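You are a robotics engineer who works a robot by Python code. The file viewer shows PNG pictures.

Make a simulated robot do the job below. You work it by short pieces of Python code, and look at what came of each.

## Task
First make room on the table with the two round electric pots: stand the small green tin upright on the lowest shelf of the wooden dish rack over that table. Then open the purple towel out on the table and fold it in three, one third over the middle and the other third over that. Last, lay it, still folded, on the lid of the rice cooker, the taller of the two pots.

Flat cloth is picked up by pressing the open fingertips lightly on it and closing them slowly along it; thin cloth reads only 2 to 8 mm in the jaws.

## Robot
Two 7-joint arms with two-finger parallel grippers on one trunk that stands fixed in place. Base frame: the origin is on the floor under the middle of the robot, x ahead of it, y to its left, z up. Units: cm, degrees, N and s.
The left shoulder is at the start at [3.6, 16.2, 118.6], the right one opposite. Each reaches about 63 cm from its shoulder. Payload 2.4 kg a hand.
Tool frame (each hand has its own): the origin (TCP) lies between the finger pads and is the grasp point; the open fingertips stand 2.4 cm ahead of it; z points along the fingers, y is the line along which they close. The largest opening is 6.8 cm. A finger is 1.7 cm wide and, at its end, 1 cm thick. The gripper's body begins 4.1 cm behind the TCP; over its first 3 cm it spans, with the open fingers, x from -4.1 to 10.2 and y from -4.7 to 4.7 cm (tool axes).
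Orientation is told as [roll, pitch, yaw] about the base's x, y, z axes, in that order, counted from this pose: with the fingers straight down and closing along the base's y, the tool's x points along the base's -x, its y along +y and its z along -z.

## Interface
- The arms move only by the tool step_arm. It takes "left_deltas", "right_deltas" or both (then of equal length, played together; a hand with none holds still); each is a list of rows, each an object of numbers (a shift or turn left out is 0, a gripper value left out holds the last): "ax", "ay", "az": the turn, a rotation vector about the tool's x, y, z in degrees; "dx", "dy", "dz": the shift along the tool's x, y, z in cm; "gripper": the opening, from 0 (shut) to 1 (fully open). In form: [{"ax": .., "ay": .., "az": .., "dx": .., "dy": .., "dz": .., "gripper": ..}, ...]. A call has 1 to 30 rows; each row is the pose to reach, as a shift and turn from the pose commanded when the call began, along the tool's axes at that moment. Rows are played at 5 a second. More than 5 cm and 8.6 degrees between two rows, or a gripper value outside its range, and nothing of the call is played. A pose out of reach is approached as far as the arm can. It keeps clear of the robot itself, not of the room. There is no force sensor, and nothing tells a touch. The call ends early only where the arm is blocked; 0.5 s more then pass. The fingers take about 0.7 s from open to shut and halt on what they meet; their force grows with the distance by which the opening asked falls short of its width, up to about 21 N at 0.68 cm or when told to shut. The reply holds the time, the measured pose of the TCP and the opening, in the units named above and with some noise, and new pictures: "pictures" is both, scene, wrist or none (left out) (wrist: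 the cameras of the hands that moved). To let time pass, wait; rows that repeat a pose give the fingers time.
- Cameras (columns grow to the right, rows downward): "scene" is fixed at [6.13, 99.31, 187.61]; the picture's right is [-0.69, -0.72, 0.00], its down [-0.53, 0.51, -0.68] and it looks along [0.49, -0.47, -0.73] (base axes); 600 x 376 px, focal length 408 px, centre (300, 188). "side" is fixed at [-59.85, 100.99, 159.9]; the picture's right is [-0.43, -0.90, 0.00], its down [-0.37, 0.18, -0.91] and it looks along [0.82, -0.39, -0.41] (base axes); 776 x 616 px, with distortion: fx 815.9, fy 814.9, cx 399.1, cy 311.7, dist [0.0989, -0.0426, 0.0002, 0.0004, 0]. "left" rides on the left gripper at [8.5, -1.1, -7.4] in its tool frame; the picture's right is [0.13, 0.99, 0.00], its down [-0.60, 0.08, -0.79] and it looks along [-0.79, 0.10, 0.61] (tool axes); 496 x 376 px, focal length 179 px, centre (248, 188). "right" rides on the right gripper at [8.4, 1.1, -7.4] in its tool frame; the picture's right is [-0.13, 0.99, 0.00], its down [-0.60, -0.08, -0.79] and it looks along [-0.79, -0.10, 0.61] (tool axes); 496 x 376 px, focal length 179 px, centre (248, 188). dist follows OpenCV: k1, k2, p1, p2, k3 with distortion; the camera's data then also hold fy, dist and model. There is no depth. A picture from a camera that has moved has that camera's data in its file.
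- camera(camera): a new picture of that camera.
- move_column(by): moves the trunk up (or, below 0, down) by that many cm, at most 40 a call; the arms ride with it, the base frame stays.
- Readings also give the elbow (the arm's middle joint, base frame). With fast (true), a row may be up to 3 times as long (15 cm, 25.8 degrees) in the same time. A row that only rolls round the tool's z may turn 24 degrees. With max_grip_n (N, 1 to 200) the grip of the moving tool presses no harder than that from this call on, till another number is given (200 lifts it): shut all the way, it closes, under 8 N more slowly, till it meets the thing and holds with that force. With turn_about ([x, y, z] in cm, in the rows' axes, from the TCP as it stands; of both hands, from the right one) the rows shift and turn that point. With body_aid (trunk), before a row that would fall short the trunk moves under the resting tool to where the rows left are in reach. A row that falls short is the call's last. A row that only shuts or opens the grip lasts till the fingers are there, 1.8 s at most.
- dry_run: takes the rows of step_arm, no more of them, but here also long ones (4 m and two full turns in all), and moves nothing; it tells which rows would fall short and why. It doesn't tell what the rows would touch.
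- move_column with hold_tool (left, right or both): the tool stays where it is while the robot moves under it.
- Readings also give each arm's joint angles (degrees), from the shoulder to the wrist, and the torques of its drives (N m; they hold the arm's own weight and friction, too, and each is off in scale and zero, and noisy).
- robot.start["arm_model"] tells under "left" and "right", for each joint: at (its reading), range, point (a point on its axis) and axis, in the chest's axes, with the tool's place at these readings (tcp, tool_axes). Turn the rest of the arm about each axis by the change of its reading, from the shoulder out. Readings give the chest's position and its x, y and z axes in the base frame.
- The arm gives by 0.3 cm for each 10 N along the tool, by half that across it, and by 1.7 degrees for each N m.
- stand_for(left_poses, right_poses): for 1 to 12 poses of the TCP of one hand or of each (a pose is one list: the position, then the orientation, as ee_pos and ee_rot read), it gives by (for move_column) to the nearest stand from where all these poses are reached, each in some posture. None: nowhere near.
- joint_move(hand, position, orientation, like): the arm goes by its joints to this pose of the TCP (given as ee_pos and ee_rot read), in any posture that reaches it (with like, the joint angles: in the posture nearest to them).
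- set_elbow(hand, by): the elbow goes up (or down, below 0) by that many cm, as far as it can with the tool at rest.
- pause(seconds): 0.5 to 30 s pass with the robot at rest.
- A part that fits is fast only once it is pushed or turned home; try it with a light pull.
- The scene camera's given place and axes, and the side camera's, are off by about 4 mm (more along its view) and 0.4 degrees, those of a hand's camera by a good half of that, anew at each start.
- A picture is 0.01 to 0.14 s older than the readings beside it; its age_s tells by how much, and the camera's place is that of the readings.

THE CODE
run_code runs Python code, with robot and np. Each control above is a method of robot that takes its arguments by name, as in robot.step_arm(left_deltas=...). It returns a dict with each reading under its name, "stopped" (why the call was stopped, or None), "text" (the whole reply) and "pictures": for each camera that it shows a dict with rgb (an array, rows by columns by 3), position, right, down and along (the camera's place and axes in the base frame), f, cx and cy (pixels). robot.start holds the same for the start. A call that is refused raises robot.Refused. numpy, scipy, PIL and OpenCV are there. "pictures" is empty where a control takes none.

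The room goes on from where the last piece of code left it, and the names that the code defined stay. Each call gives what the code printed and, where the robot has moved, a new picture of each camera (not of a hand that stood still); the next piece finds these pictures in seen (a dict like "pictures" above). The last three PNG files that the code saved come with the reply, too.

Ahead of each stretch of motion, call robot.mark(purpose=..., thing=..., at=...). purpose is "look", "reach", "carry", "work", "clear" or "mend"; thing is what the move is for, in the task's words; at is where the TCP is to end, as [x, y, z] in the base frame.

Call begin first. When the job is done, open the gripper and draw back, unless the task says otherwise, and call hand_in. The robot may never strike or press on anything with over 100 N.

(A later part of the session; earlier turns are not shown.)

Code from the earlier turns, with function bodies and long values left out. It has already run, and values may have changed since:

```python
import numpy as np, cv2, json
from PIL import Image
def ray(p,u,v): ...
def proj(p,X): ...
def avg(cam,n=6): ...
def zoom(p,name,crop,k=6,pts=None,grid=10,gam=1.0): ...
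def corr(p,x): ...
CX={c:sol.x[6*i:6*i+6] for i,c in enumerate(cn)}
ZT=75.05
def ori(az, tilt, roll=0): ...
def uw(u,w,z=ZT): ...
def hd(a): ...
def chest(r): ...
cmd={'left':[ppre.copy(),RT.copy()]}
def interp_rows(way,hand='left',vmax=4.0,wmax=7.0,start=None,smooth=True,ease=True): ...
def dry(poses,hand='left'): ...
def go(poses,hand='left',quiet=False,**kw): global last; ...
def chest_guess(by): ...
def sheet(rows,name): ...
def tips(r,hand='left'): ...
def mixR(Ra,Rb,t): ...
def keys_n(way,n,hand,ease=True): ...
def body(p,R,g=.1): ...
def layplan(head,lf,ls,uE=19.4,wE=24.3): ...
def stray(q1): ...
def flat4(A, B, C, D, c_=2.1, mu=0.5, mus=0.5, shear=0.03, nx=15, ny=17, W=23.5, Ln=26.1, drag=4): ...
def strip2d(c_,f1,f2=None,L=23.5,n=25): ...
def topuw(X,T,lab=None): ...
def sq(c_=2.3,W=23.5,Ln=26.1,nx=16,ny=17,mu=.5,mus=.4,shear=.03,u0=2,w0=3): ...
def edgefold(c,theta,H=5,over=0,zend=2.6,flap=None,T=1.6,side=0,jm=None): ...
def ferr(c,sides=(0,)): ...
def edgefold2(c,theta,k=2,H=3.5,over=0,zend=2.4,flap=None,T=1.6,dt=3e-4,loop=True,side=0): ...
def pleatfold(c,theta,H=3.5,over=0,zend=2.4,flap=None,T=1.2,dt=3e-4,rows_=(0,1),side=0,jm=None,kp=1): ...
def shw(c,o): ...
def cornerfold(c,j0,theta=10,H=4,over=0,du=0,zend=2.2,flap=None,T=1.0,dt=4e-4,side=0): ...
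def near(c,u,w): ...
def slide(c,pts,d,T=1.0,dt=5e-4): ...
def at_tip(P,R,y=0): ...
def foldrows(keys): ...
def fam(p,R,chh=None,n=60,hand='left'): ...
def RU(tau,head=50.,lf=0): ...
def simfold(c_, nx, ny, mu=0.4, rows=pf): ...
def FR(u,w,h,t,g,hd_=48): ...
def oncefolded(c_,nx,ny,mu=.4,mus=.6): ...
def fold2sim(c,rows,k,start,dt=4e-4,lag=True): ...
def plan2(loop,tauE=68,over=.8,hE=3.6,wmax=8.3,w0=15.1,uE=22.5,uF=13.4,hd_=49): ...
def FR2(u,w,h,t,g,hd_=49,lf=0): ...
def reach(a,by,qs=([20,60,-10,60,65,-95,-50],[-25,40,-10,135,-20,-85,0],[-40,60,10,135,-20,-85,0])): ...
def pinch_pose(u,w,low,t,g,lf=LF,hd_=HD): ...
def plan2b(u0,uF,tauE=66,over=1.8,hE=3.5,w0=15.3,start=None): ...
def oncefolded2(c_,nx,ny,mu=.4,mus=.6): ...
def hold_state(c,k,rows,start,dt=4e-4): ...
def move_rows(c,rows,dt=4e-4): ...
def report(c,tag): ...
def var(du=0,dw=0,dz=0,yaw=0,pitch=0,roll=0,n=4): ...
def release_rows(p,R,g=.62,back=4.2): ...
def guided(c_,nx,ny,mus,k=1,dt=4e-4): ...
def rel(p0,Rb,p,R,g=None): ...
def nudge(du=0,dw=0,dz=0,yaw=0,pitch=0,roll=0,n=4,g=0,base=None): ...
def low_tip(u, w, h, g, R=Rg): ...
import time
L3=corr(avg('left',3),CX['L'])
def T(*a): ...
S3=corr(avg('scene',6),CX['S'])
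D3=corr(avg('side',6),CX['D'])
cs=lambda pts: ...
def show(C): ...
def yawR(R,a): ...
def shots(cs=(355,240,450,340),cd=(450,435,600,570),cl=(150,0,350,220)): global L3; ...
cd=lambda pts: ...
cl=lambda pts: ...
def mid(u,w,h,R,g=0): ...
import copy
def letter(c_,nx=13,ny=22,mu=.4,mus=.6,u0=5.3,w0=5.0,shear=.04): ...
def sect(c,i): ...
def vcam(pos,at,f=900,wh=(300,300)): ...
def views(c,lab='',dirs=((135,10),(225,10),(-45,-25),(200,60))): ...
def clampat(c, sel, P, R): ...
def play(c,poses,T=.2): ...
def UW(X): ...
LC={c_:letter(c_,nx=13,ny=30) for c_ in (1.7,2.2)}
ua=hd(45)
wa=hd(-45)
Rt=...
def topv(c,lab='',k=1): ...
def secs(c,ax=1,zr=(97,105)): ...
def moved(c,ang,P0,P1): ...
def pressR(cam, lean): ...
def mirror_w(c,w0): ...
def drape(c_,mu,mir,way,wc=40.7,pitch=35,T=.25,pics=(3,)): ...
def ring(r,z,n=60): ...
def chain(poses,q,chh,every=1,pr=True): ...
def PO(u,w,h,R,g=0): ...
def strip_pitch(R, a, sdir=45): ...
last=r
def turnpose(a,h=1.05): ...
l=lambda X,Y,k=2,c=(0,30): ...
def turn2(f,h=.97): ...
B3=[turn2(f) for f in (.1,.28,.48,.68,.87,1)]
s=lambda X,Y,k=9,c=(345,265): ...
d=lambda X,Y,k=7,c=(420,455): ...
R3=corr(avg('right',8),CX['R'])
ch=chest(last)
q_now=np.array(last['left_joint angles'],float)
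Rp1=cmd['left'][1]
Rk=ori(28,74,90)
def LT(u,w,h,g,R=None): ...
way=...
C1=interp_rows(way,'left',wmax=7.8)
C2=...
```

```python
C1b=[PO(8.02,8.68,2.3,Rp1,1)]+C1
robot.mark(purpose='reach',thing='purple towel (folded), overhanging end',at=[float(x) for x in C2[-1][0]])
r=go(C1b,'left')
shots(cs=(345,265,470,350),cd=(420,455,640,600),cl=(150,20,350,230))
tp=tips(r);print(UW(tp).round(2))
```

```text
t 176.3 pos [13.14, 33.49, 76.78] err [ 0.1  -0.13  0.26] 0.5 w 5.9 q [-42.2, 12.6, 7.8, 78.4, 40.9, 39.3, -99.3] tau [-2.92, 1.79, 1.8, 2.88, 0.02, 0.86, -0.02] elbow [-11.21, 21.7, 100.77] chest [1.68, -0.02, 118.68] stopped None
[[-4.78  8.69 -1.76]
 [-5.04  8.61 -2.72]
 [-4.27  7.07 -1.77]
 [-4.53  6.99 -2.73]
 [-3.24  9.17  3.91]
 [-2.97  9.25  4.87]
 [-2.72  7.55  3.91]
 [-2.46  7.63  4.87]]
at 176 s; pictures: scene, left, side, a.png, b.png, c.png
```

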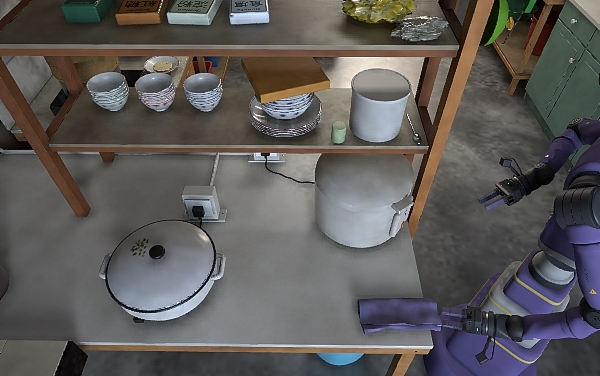

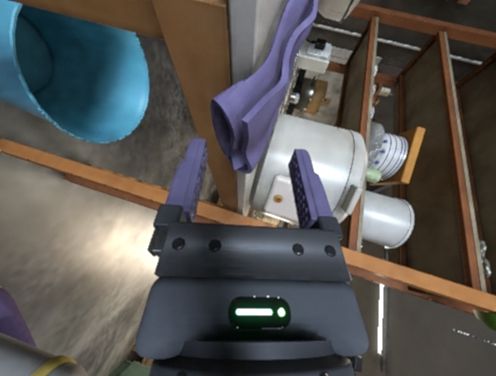

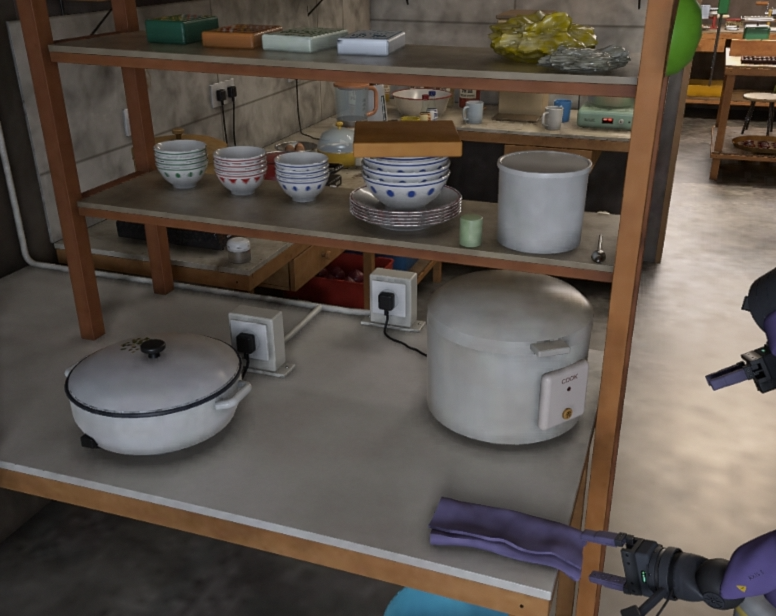

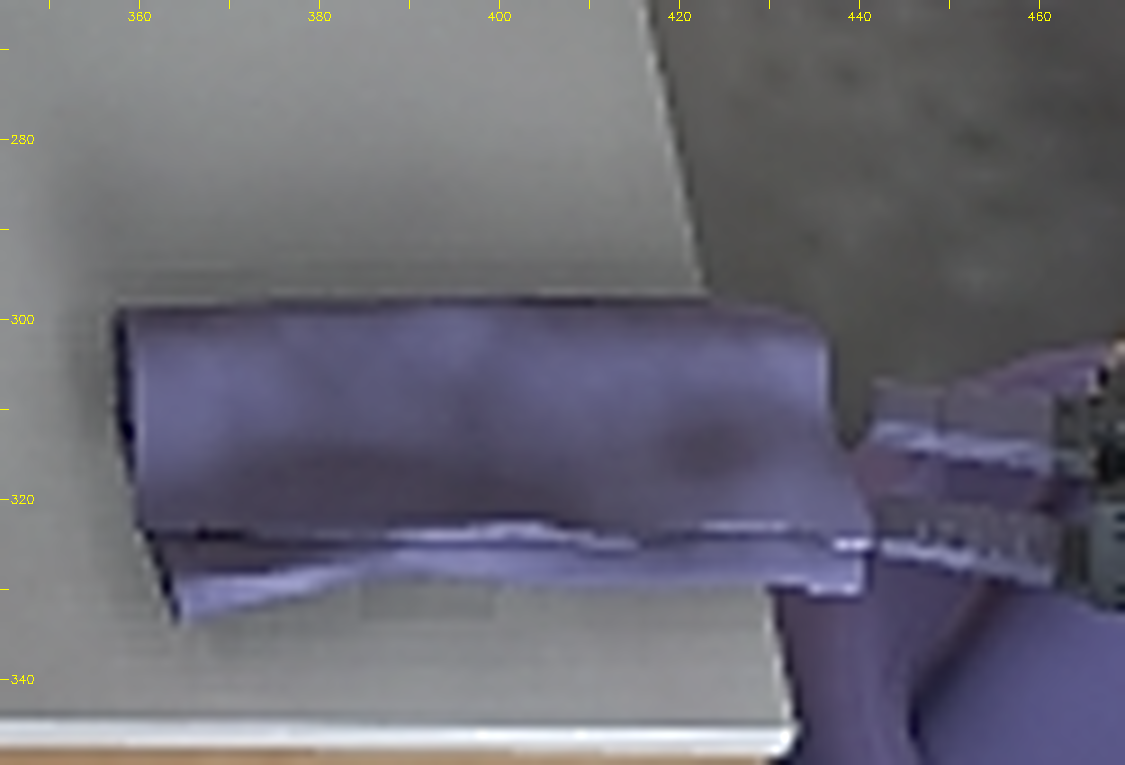

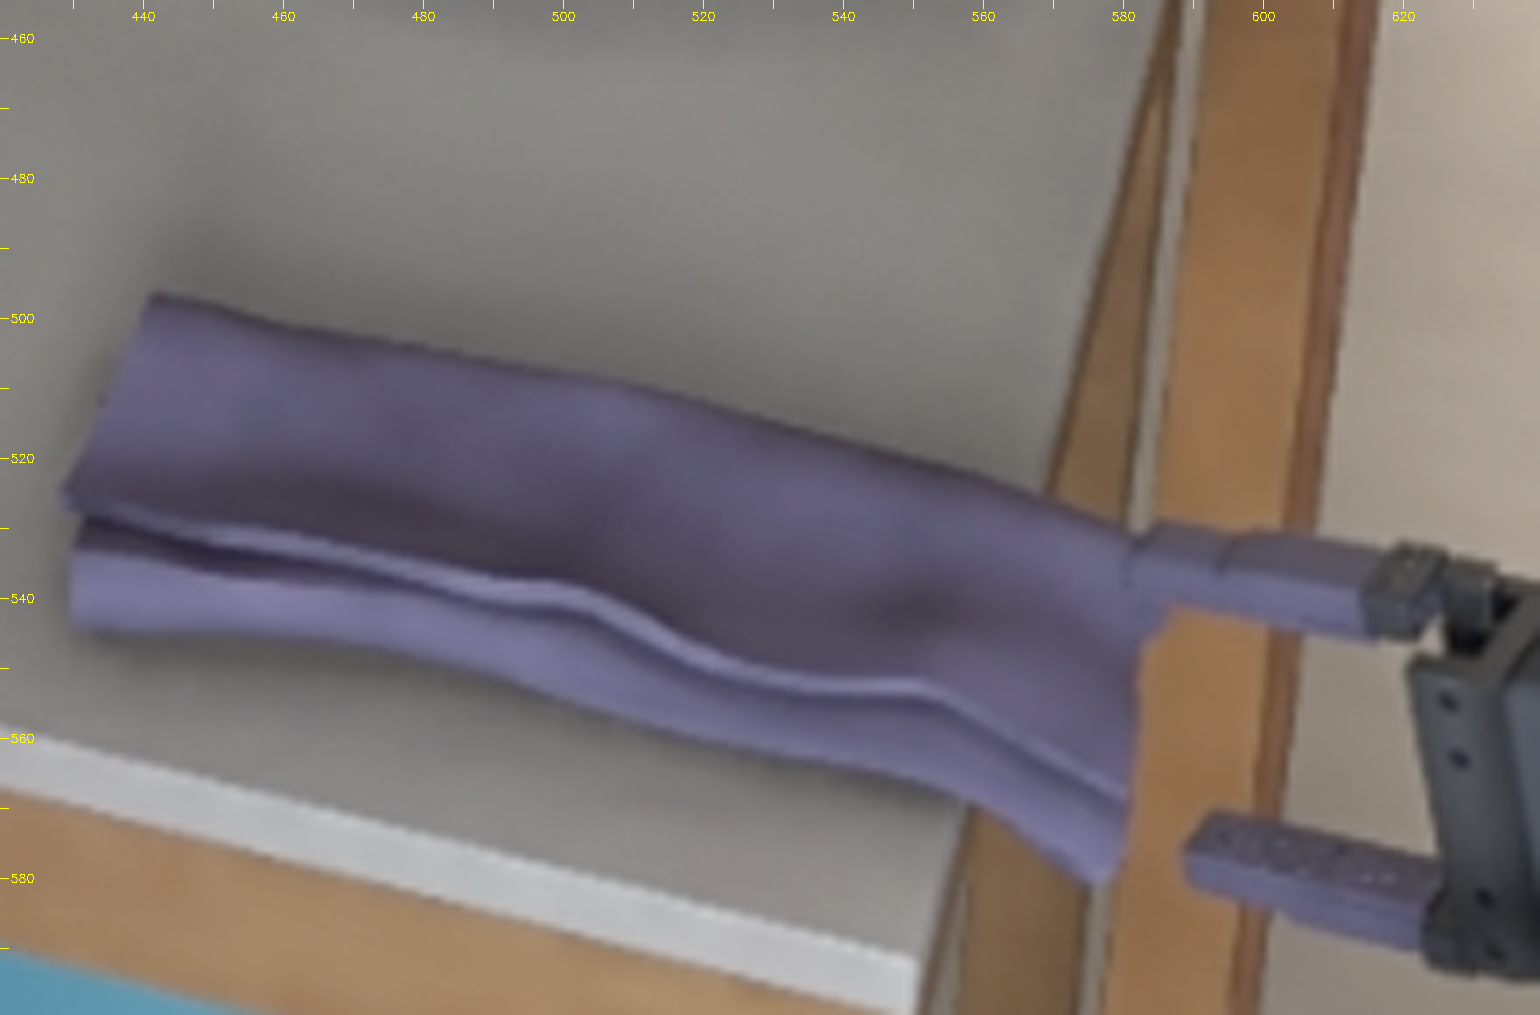

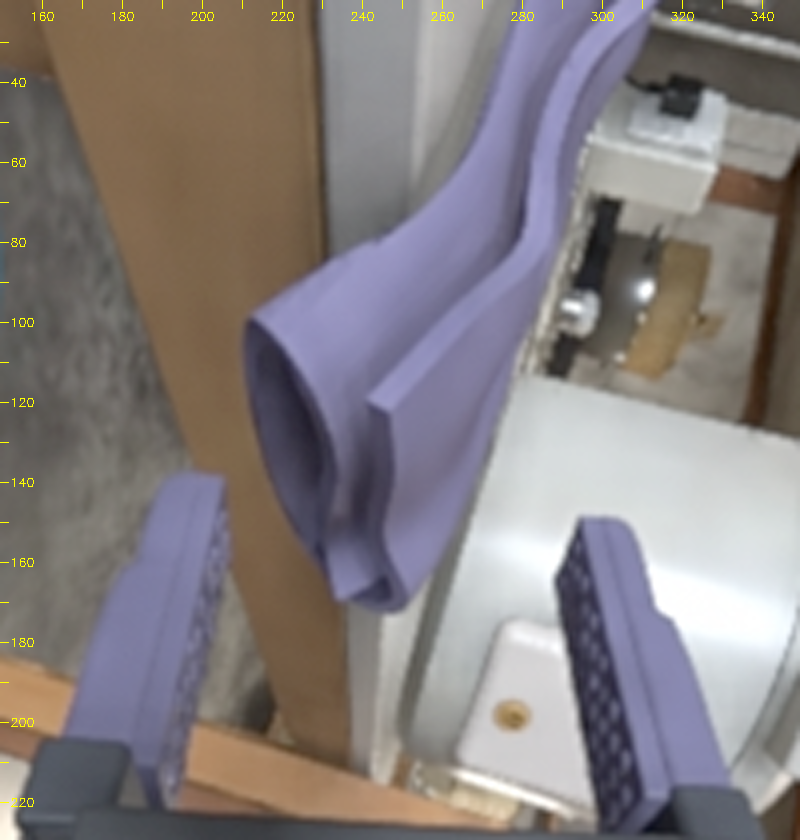

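```python
def onu(p,X,Y,u):
    o,dd=ray(p,X,Y);t=(u-UW(o[None])[0,0])/(dd@ua);return UW((o+t*dd)[None])[0].round(2)
l=lambda X,Y,k=4,c=(150,20):(L3,c[0]+X/k,c[1]+Y/k)
print('B',T(s(875,543),d(1125,790),l(380,403)))
print('fold1',T(s(862,593),d(1100,882),l(247,322)))
for X,Y in [(247,322),(246,370),(258,430),(275,480),(295,520),(320,565),(340,600),(385,613),(408,598)]: print('base',onu(*l(X,Y),-3.1))
for X,Y in [(392,405),(396,470),(388,530),(400,575)]: print('top',onu(*l(X,Y),-3.35))
for X,Y in [(270,335),(310,400),(335,480),(330,540)]: print('flap1',onu(*l(X,Y),-3.3))
# table edge
for X,Y in [(412,20),(412,150),(384,640),(390,770)]: print('edge',onu(*l(X,Y),0))
for X,Y in [(324,20),(326,200),(348,650)]: print('slab bottom',onu(*l(X,Y),0))
```

```text
B (array([-3.39,  5.55,  0.56]), array([0.19, 0.13, 0.14]))
fold1 (array([-3.24,  4.79, -1.39]), array([0.23, 0.25, 0.18]))
base [-3.1   4.89 -1.64]
base [-3.1   5.86 -1.8 ]
base [-3.1   7.24 -1.8 ]
base [-3.1   8.6  -1.64]
base [-3.1   9.82 -1.34]
base [-3.1  11.42 -0.88]
base [-3.1  12.89 -0.44]
base [-3.1  12.86  0.72]
base [-3.1  11.73  1.23]
top [-3.35  5.44  0.63]
top [-3.35  6.91  0.77]
top [-3.35  8.76  0.71]
top [-3.35 10.33  1.04]
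flap1 [-3.3  4.8 -1.2]
flap1 [-3.3   5.88 -0.68]
flap1 [-3.3   7.75 -0.34]
flap1 [-3.3   9.84 -0.51]
edge [ 0.    2.51 -0.29]
edge [ 0.    4.06 -0.17]
edge [ 0.   21.74  0.03]
edge [ 0.   41.41  1.13]
slab bottom [ 0.    2.74 -1.47]
slab bottom [ 0.    5.16 -1.55]
slab bottom [ 0.   23.81 -1.42]
at 176 s; pictures: none, as the robot has not moved
```

```python
C2=[LT(-4.3,7.75,-2.75,.97),LT(-3.1,8.1,-3.05,1),LT(-1.7,8.5,-3.2,1),LT(-.75,8.8,-3.0,1),LT(-.65,8.85,-2.0,.85),LT(-.65,8.85,-.9,.62),LT(-.65,8.85,-.2,.42)]
pk=mid(-.5,8.9,.55,Rk)
C2+=[(pk[0],Rk,.22),(pk[0],Rk,0),(pk[0],Rk,0)]
for a in C2:
    f,b,c_=body(*a);print(UW(f)[:4,0].max().round(2),UW(f)[4:,2].min().round(2),UW(b)[:,0].max().round(1),end=' | ')
print(dry(C2,'left'))
robot.mark(purpose='reach',thing='purple towel (folded), overhanging end',at=[float(x) for x in pk[0]])
r=go(C2,'left')
shots(cs=(345,265,470,350),cd=(420,455,640,600),cl=(150,20,350,230))
tp=tips(r);print(UW(tp).round(2))
```

```text
-4.05 3.59 -7.4 | -2.85 3.49 -6.2 | -1.45 3.34 -4.8 | -0.5 3.54 -3.9 | -0.4 3.56 -3.9 | -0.4 3.15 -4.1 | -0.4 2.55 -4.3 | -0.45 1.27 -4.5 | -0.25 0.55 -4.5 | -0.25 0.55 -4.5 | every row is in reach
t 179.4 pos [15.92, 35.11, 76.41] err [-0.08 -0.11  0.15] 0.2 w 0.93 q [-36.8, 13.8, 9.5, 76.2, 41.0, 35.2, -99.6] tau [-2.21, 2.16, 1.52, 2.54, -0.01, 0.76, 0.05] elbow [-9.77, 22.55, 99.22] chest [1.72, -0.01, 118.68] stopped None
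[[-1.01  9.7   0.26]
 [-1.27  9.62 -0.7 ]
 [-0.51  8.07  0.26]
 [-0.77  7.99 -0.7 ]
 [-0.76  9.77  1.15]
 [-0.5   9.85  2.11]
 [-0.26  8.15  1.16]
 [-0.    8.23  2.12]]
at 179 s; pictures: scene, left, side, a.png, b.png, c.png
```

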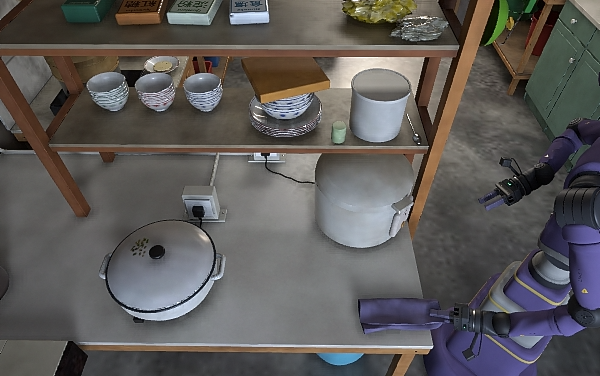

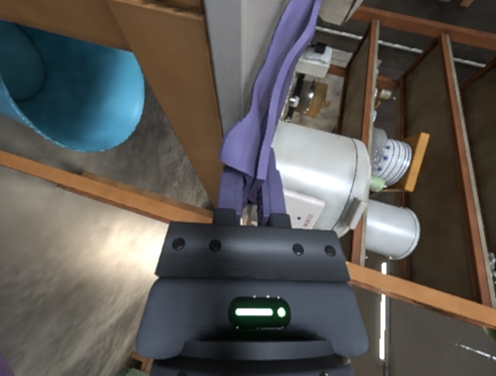

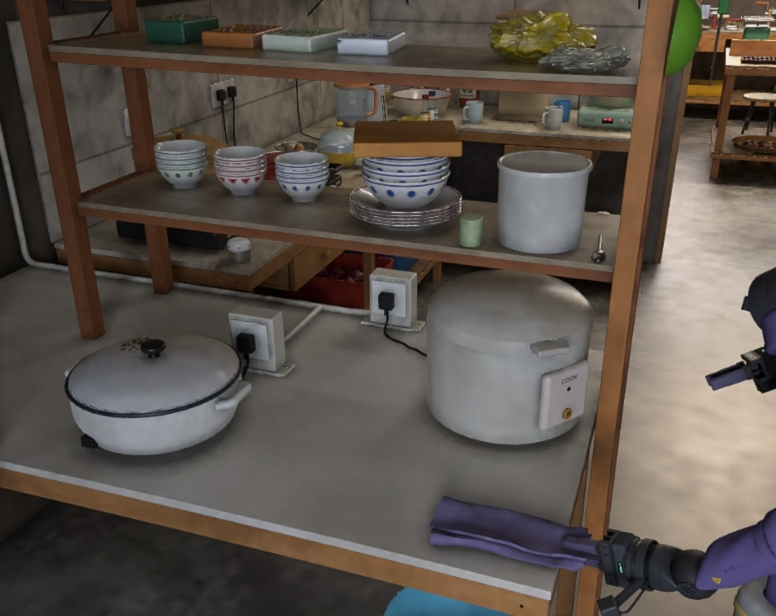

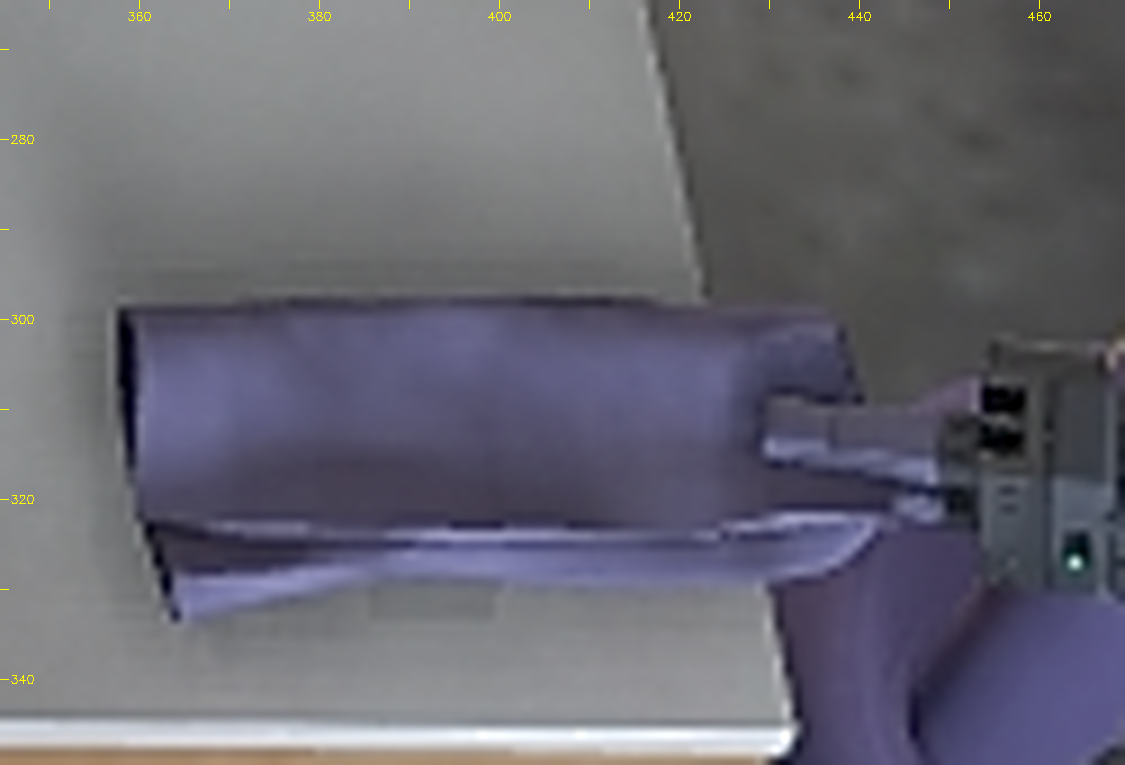

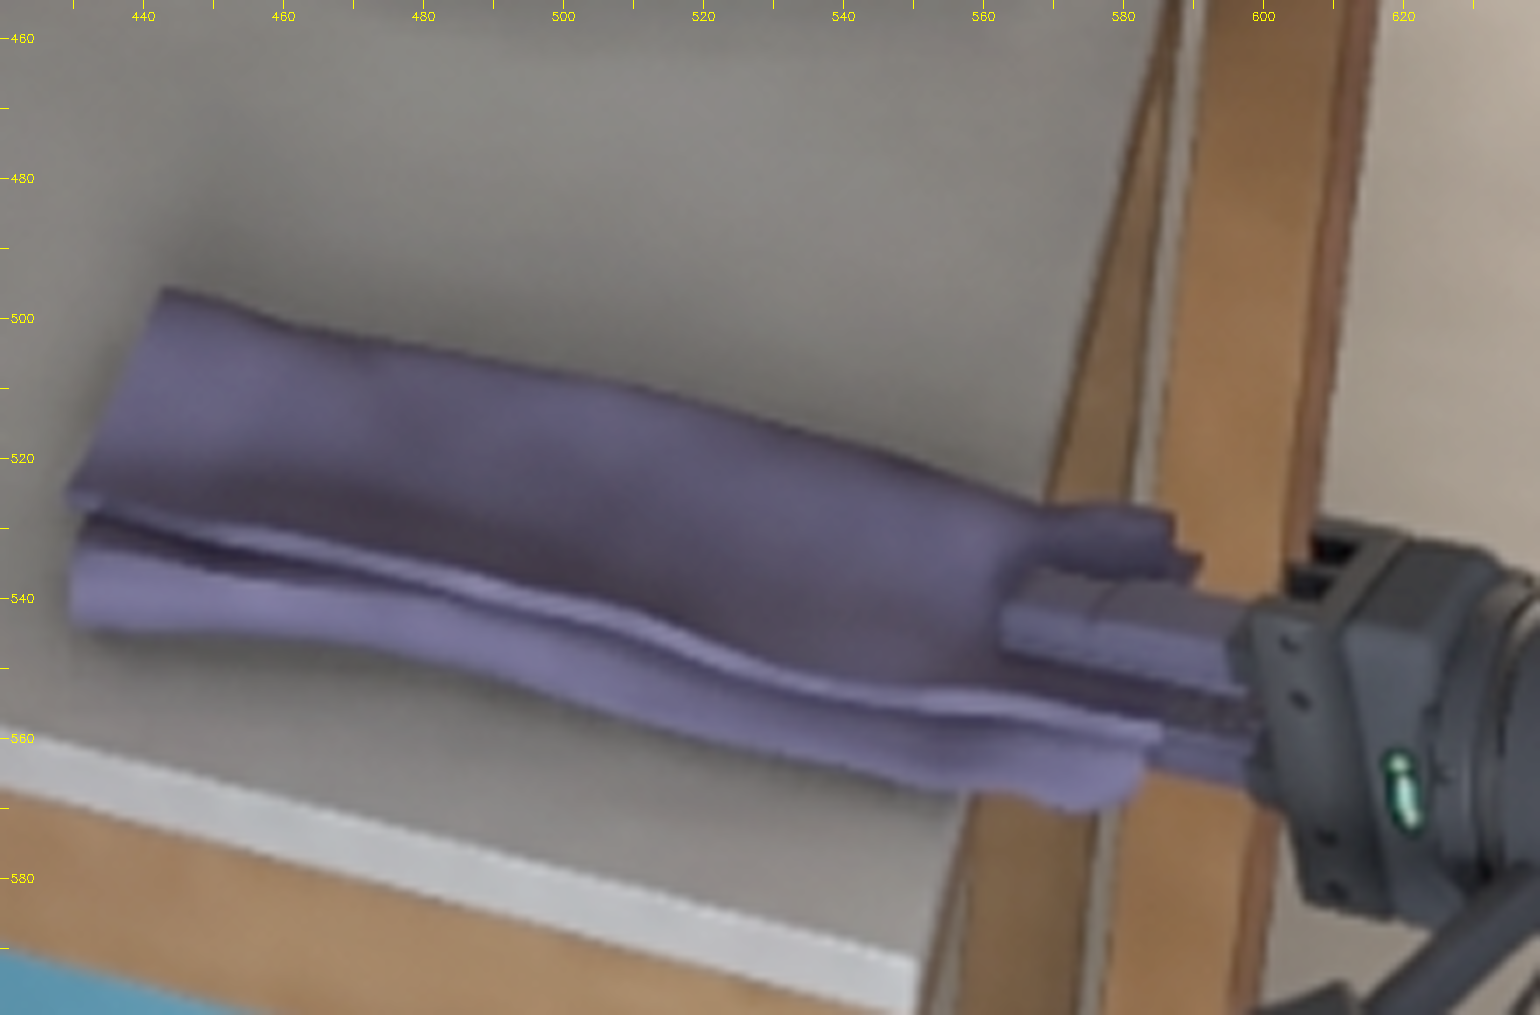

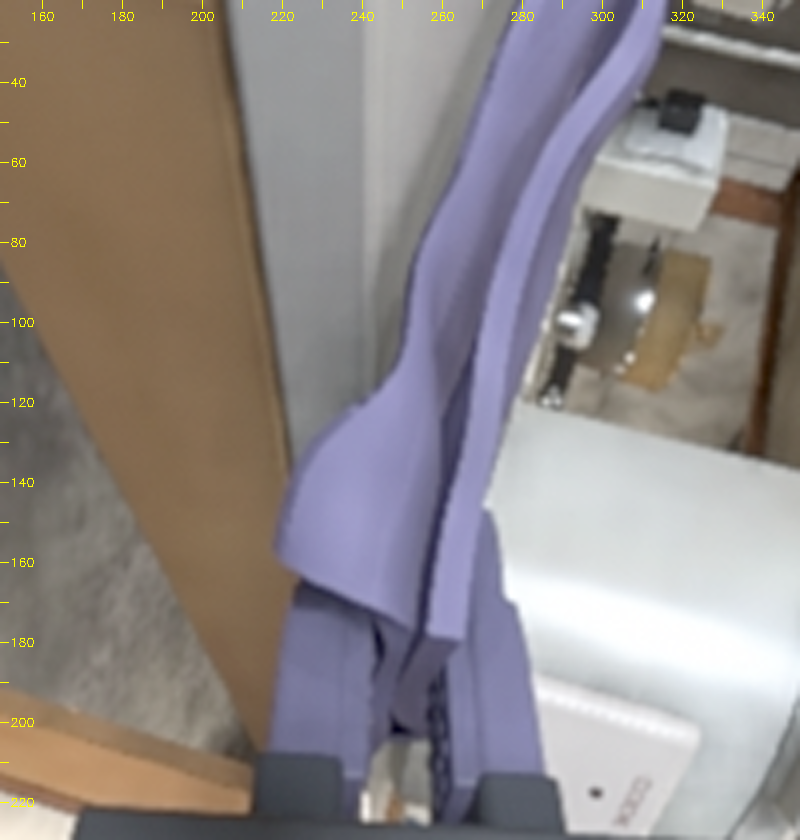

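```python
chh=chest_guess(8);q_now=np.array(last['left_joint angles'],float)
st=(cmd['left'][0]+[0,0,8],Rk)
way=[PO(4,8.9,14,strip_pitch(Rk,12)),PO(11,9.5,21.5,strip_pitch(Rk,18)),PO(17,12,29,strip_pitch(Rk,16)),PO(22.5,18,41,strip_pitch(Rk,10)),PO(27,26,48,strip_pitch(Rk,4)),PO(30,34,49.5,Rk),PO(31,41,48,Rk),PO(23,41,43,Rk),PO(15,41,35,Rk),PO(8.6,41,26.8,Rk)]
A4=interp_rows(way,'left',start=st,vmax=3.5);print(len(A4));q4=chain(A4,q_now,chh,2)
rows_=[];HC2={}
for c_ in LC:
    c=copy.deepcopy(LC[c_]);q=UW(c.X);sel=(abs(q[:,0]-9.9)<1.0)&(q[:,1]<7.3)
    P0=uw(9.9,7.8,ZT+.54);clampat(c,sel,P0,np.eye(3))
    ps=[(P0+[0,0,27*f]+wa*12*f*f,Rt(33*min(1,4*f))) for f in np.linspace(0,1,12)[1:]]
    play(c,ps);play(c,[(ps[-1][0],Rt(a)) for a in (28,22,16,16,16,16,16)]);rows_.append(views(c,'hang'));HC2[c_]=c
    print(UW(c.X[c.I[-1]]).mean(0)-UW(ps[-1][0][None])[0],UW(c.X[c.I[-1]]).min(0)-UW(ps[-1][0][None])[0])
sheet(rows_,'a.png')
```

```text
29
0 [ -40   13   18   91   45   16 -103] 0.0 0.0 elbow [-11.  22. 108.] wrist [ 4. 30. 93.] {'tipz': 10.12, 'bodyz': 9.0, 'cook': 24.8, 'xmax': 20.2}
2 [-37  10  35 107  41 -17 -98] 0.0 0.0 elbow [-10.  22. 107.] wrist [  8.  33. 100.] {'tipz': 15.15, 'bodyz': 15.0, 'cook': 23.2, 'xmax': 23.4}
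4 [-29  17  42 112  38 -37 -89] 0.0 0.0 elbow [ -7.  25. 107.] wrist [ 12.  37. 106.] {'tipz': 20.08, 'bodyz': 20.4, 'cook': 21.6, 'xmax': 27.1}
6 [-21  26  43 112  36 -48 -83] 0.0 0.0 elbow [ -3.  28. 107.] wrist [ 16.  39. 111.] {'tipz': 25.27, 'bodyz': 25.4, 'cook': None, 'xmax': 31.2}
8 [-11  34  41 113  33 -58 -77] 0.0 0.0 elbow [  1.  31. 108.] wrist [ 20.  39. 116.] {'tipz': 30.86, 'bodyz': 30.8, 'cook': None, 'xmax': 35.3}
10 [  1  43  35 111  30 -65 -71] 0.0 0.0 elbow [  5.  34. 110.] wrist [ 23.  39. 122.] {'tipz': 36.93, 'bodyz': 36.5, 'cook': None, 'xmax': 39.1}
12 [ 18  49  22 105  27 -69 -68] 0.0 0.0 elbow [ 10.  35. 113.] wrist [ 27.  38. 126.] {'tipz': 42.18, 'bodyz': 41.4, 'cook': None, 'xmax': 43.5}
14 [ 41  47   5  94  20 -69 -68] 0.0 0.0 elbow [ 15.  34. 115.] wrist [ 33.  36. 129.] {'tipz': 46.52, 'bodyz': 45.3, 'cook': None, 'xmax': 49.0}
16 [ 57  37  -6  78   9 -62 -69] 0.0 0.0 elbow [ 20.  31. 117.] wrist [ 38.  33. 130.] {'tipz': 48.24, 'bodyz': 46.6, 'cook': None, 'xmax': 55.1}
18 [ 71  26 -13  53  -3 -50 -65] 0.0 0.0 elbow [ 25.  26. 121.] wrist [ 45.  29. 129.] {'tipz': 48.03, 'bodyz': 46.3, 'cook': None, 'xmax': 61.7}
20 [ 67  21 -15  56 -10 -51 -57] 0.0 0.0 elbow [ 25.  24. 119.] wrist [ 46.  25. 127.] {'tipz': 45.62, 'bodyz': 43.9, 'cook': None, 'xmax': 62.4}
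22 [ 49  21 -14  84 -15 -63 -52] 0.0 0.0 elbow [ 21.  24. 112.] wrist [ 41.  21. 123.] {'tipz': 41.48, 'bodyz': 39.7, 'cook': None, 'xmax': 57.5}
24 [ 36  19 -16  96 -23 -66 -46] 0.0 0.0 elbow [ 18.  23. 109.] wrist [ 37.  18. 118.] {'tipz': 36.63, 'bodyz': 34.9, 'cook': None, 'xmax': 54.0}
26 [ 25  15 -19 100 -33 -64 -38] 0.0 0.0 elbow [ 14.  22. 106.] wrist [ 34.  14. 113.] {'tipz': 31.37, 'bodyz': 29.6, 'cook': None, 'xmax': 50.8}
28 [ 16  12 -23  98 -46 -61 -27] 0.0 0.0 elbow [ 11.  20. 104.] wrist [ 31.  11. 107.] {'tipz': 25.84, 'bodyz': 24.1, 'cook': 2.5, 'xmax': 47.8}
[ -0.03  -0.65 -21.78] [ -4.41  -4.13 -22.23]
[  0.15  -0.38 -21.68] [ -3.85  -4.24 -22.15]
at 179 s; pictures: a.png
```

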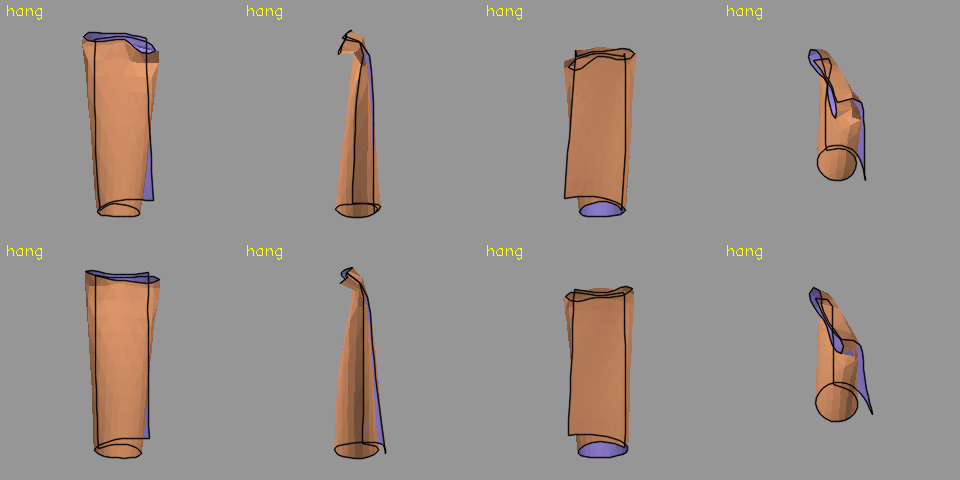

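```python
way=[PO(-.4,8.9,2.6,strip_pitch(Rk,4)),PO(1.6,8.8,7.5,strip_pitch(Rk,12)),PO(6.5,8.6,14,strip_pitch(Rk,18)),PO(12.5,8.6,20,strip_pitch(Rk,20)),PO(15.5,9.5,25,strip_pitch(Rk,18))]
D1=keys_n(way,13,'left')
D1=[(a[0],a[1],0) for a in D1]
ch=chest(last);chain(D1,q_now,ch,3);print(dry(D1,'left'))
robot.mark(purpose='carry',thing='purple towel (folded) to the lid of the rice cooker',at=[float(x) for x in PO(8.6,41,26.8,Rk)[0]])
r=go(D1,'left')
time.sleep(1.2)
shots(cs=(345,215,470,345),cd=(420,370,600,560),cl=(60,0,360,260))
```

```text
0 [ -39   14   12   82   43   29 -101] 0.0 0.0 elbow [-10.  22. 100.] wrist [ 2. 28. 82.] {'tipz': 0.51, 'bodyz': -1.0, 'cook': 25.7, 'xmax': 18.7}
3 [ -44    6   29  107   45   -3 -105] 0.0 0.0 elbow [-13.  20. 101.] wrist [ 4. 30. 90.] {'tipz': 5.8, 'bodyz': 5.3, 'cook': 25.0, 'xmax': 19.9}
6 [-36  13  45 121  40 -40 -89] 0.0 0.0 elbow [-10.  23. 100.] wrist [  9.  35. 100.] {'tipz': 13.86, 'bodyz': 14.2, 'cook': 23.2, 'xmax': 24.1}
9 [-27  31  51 118  43 -56 -80] 0.0 0.0 elbow [ -5.  30. 101.] wrist [ 14.  40. 107.] {'tipz': 20.65, 'bodyz': 21.1, 'cook': 21.8, 'xmax': 28.8}
12 [-24  37  52 117  44 -60 -76] 0.0 0.0 elbow [ -3.  32. 102.] wrist [ 15.  40. 110.] {'tipz': 24.09, 'bodyz': 24.4, 'cook': 21.2, 'xmax': 30.6}
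every row is in reach
t 182.6 pos [27.96, 46.31, 101.48] err [-0.   -0.02  0.12] 0.4 w 0.92 q [-19.0, 32.6, 53.9, 119.1, 43.7, -64.9, -81.7] tau [0.42, 6.92, 3.1, 3.72, -0.02, 0.85, 0.04] elbow [-2.36, 30.93, 100.29] chest [1.82, 0.15, 118.75] stopped None
at 184 s; pictures: scene, left, side, a.png, b.png, c.png
```

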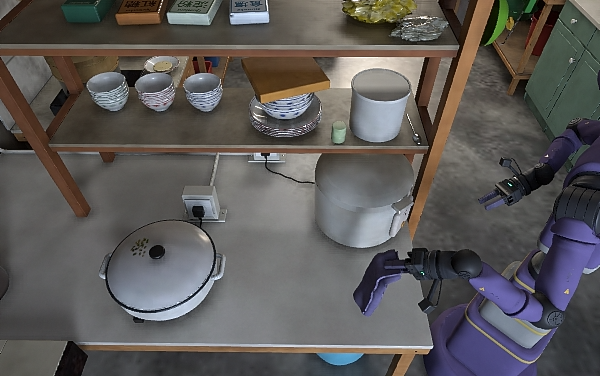

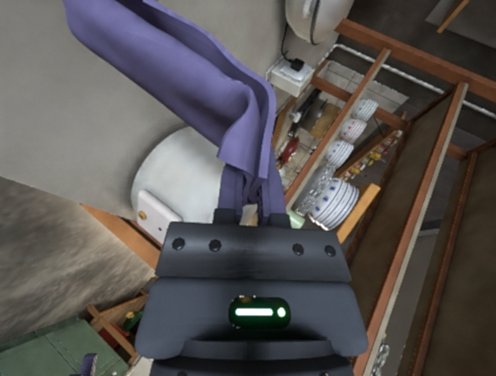

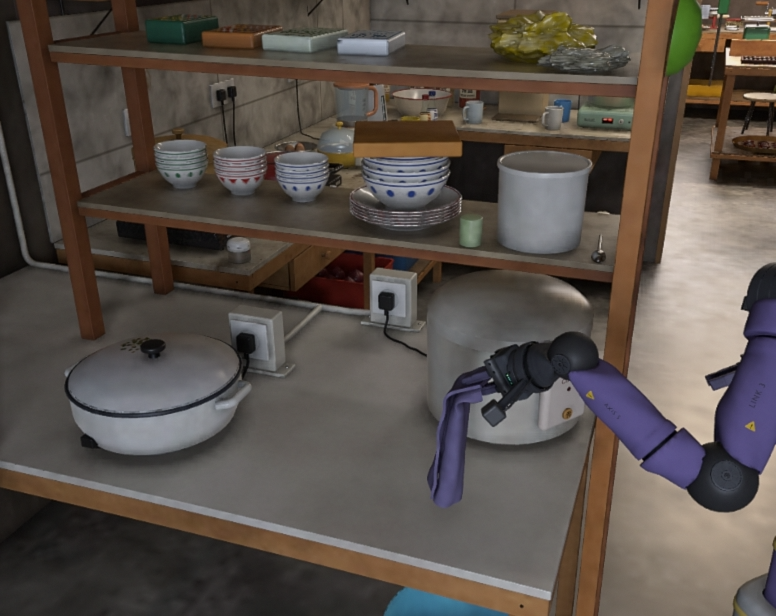

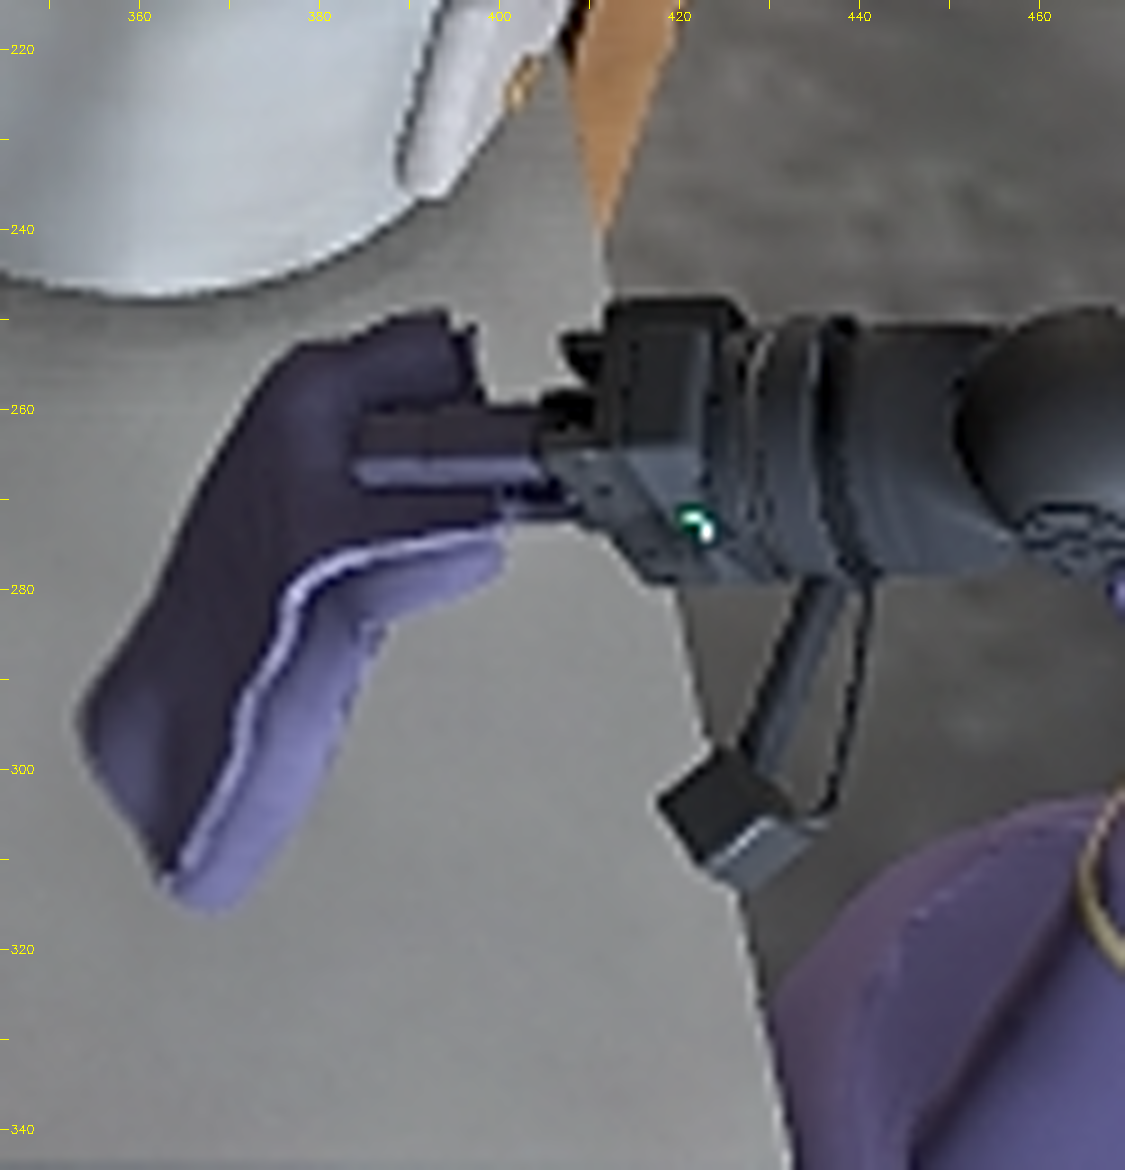

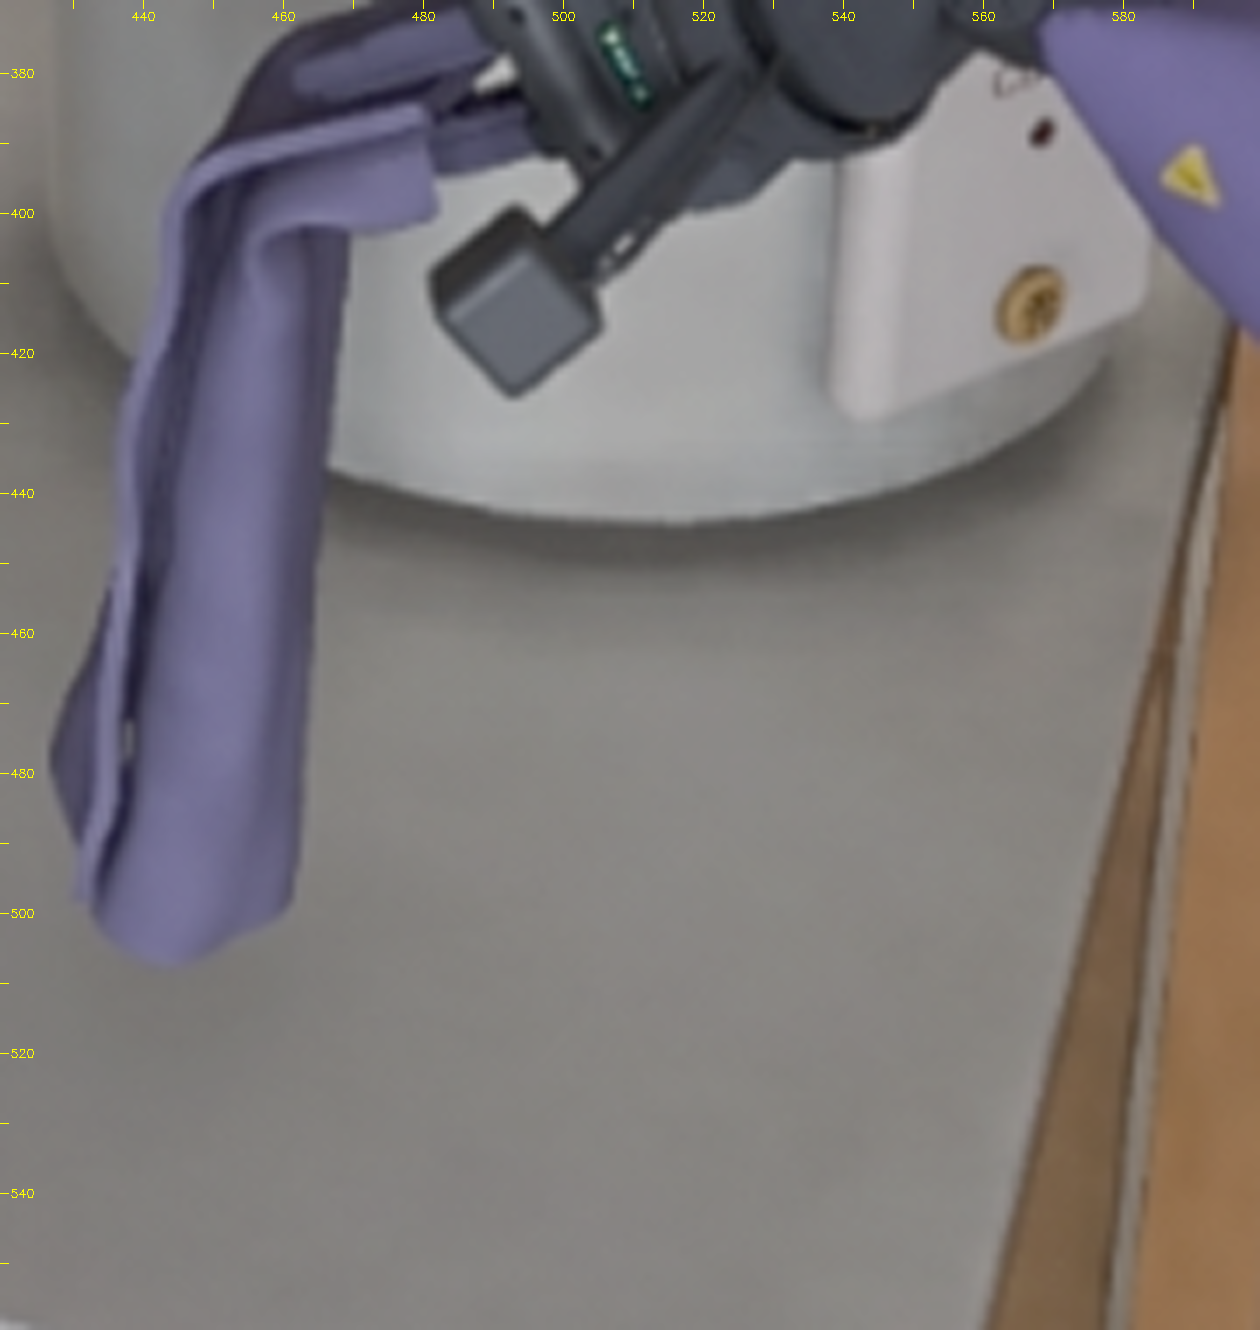

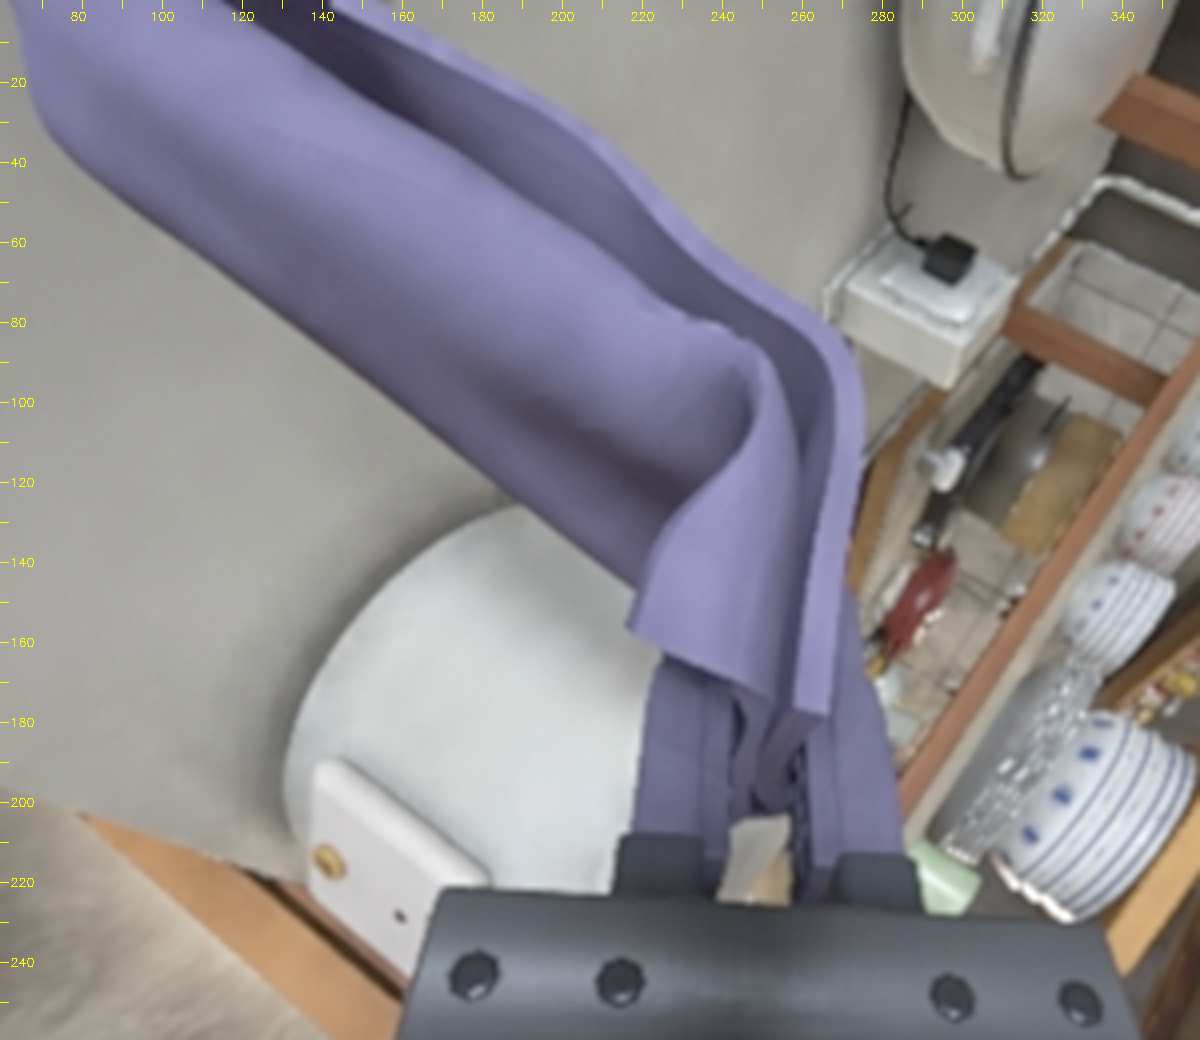

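```python
s=lambda X,Y,k=9,c=(345,215):(S3,c[0]+X/k,c[1]+Y/k)
d=lambda X,Y,k=7,c=(420,370):(D3,c[0]+X/k,c[1]+Y/k)
print('A',T(s(168,882),d(82,900)))
print('fold1 bottom',T(s(210,915),d(170,965)))
print('fold2 out',T(s(78,720),d(50,755)))
print(proj(R3,[uw(17,9,ZT+4),uw(16,9,ZT+20)]))
R3=corr(avg('right',6),CX['R'])
zoom(R3,'a.png',(60,0,240,120),6,gam=.55)
Image.fromarray(cv2.resize((255*(L3['rgb']/255.)**.7).astype(np.uint8),None,fx=2,fy=2,interpolation=cv2.INTER_CUBIC)).save('c.png')
```

```text
A (array([19.53,  5.97,  6.68]), array([0.19, 0.19]))
fold1 bottom (array([17.81,  5.83,  5.29]), array([0.18, 0.18]))
fold2 out (array([21.93, 11.53,  6.15]), array([0.32, 0.32]))
[[174.73  31.04]
 [ 88.14 -64.35]]
at 184 s; pictures: a.png, c.png
```

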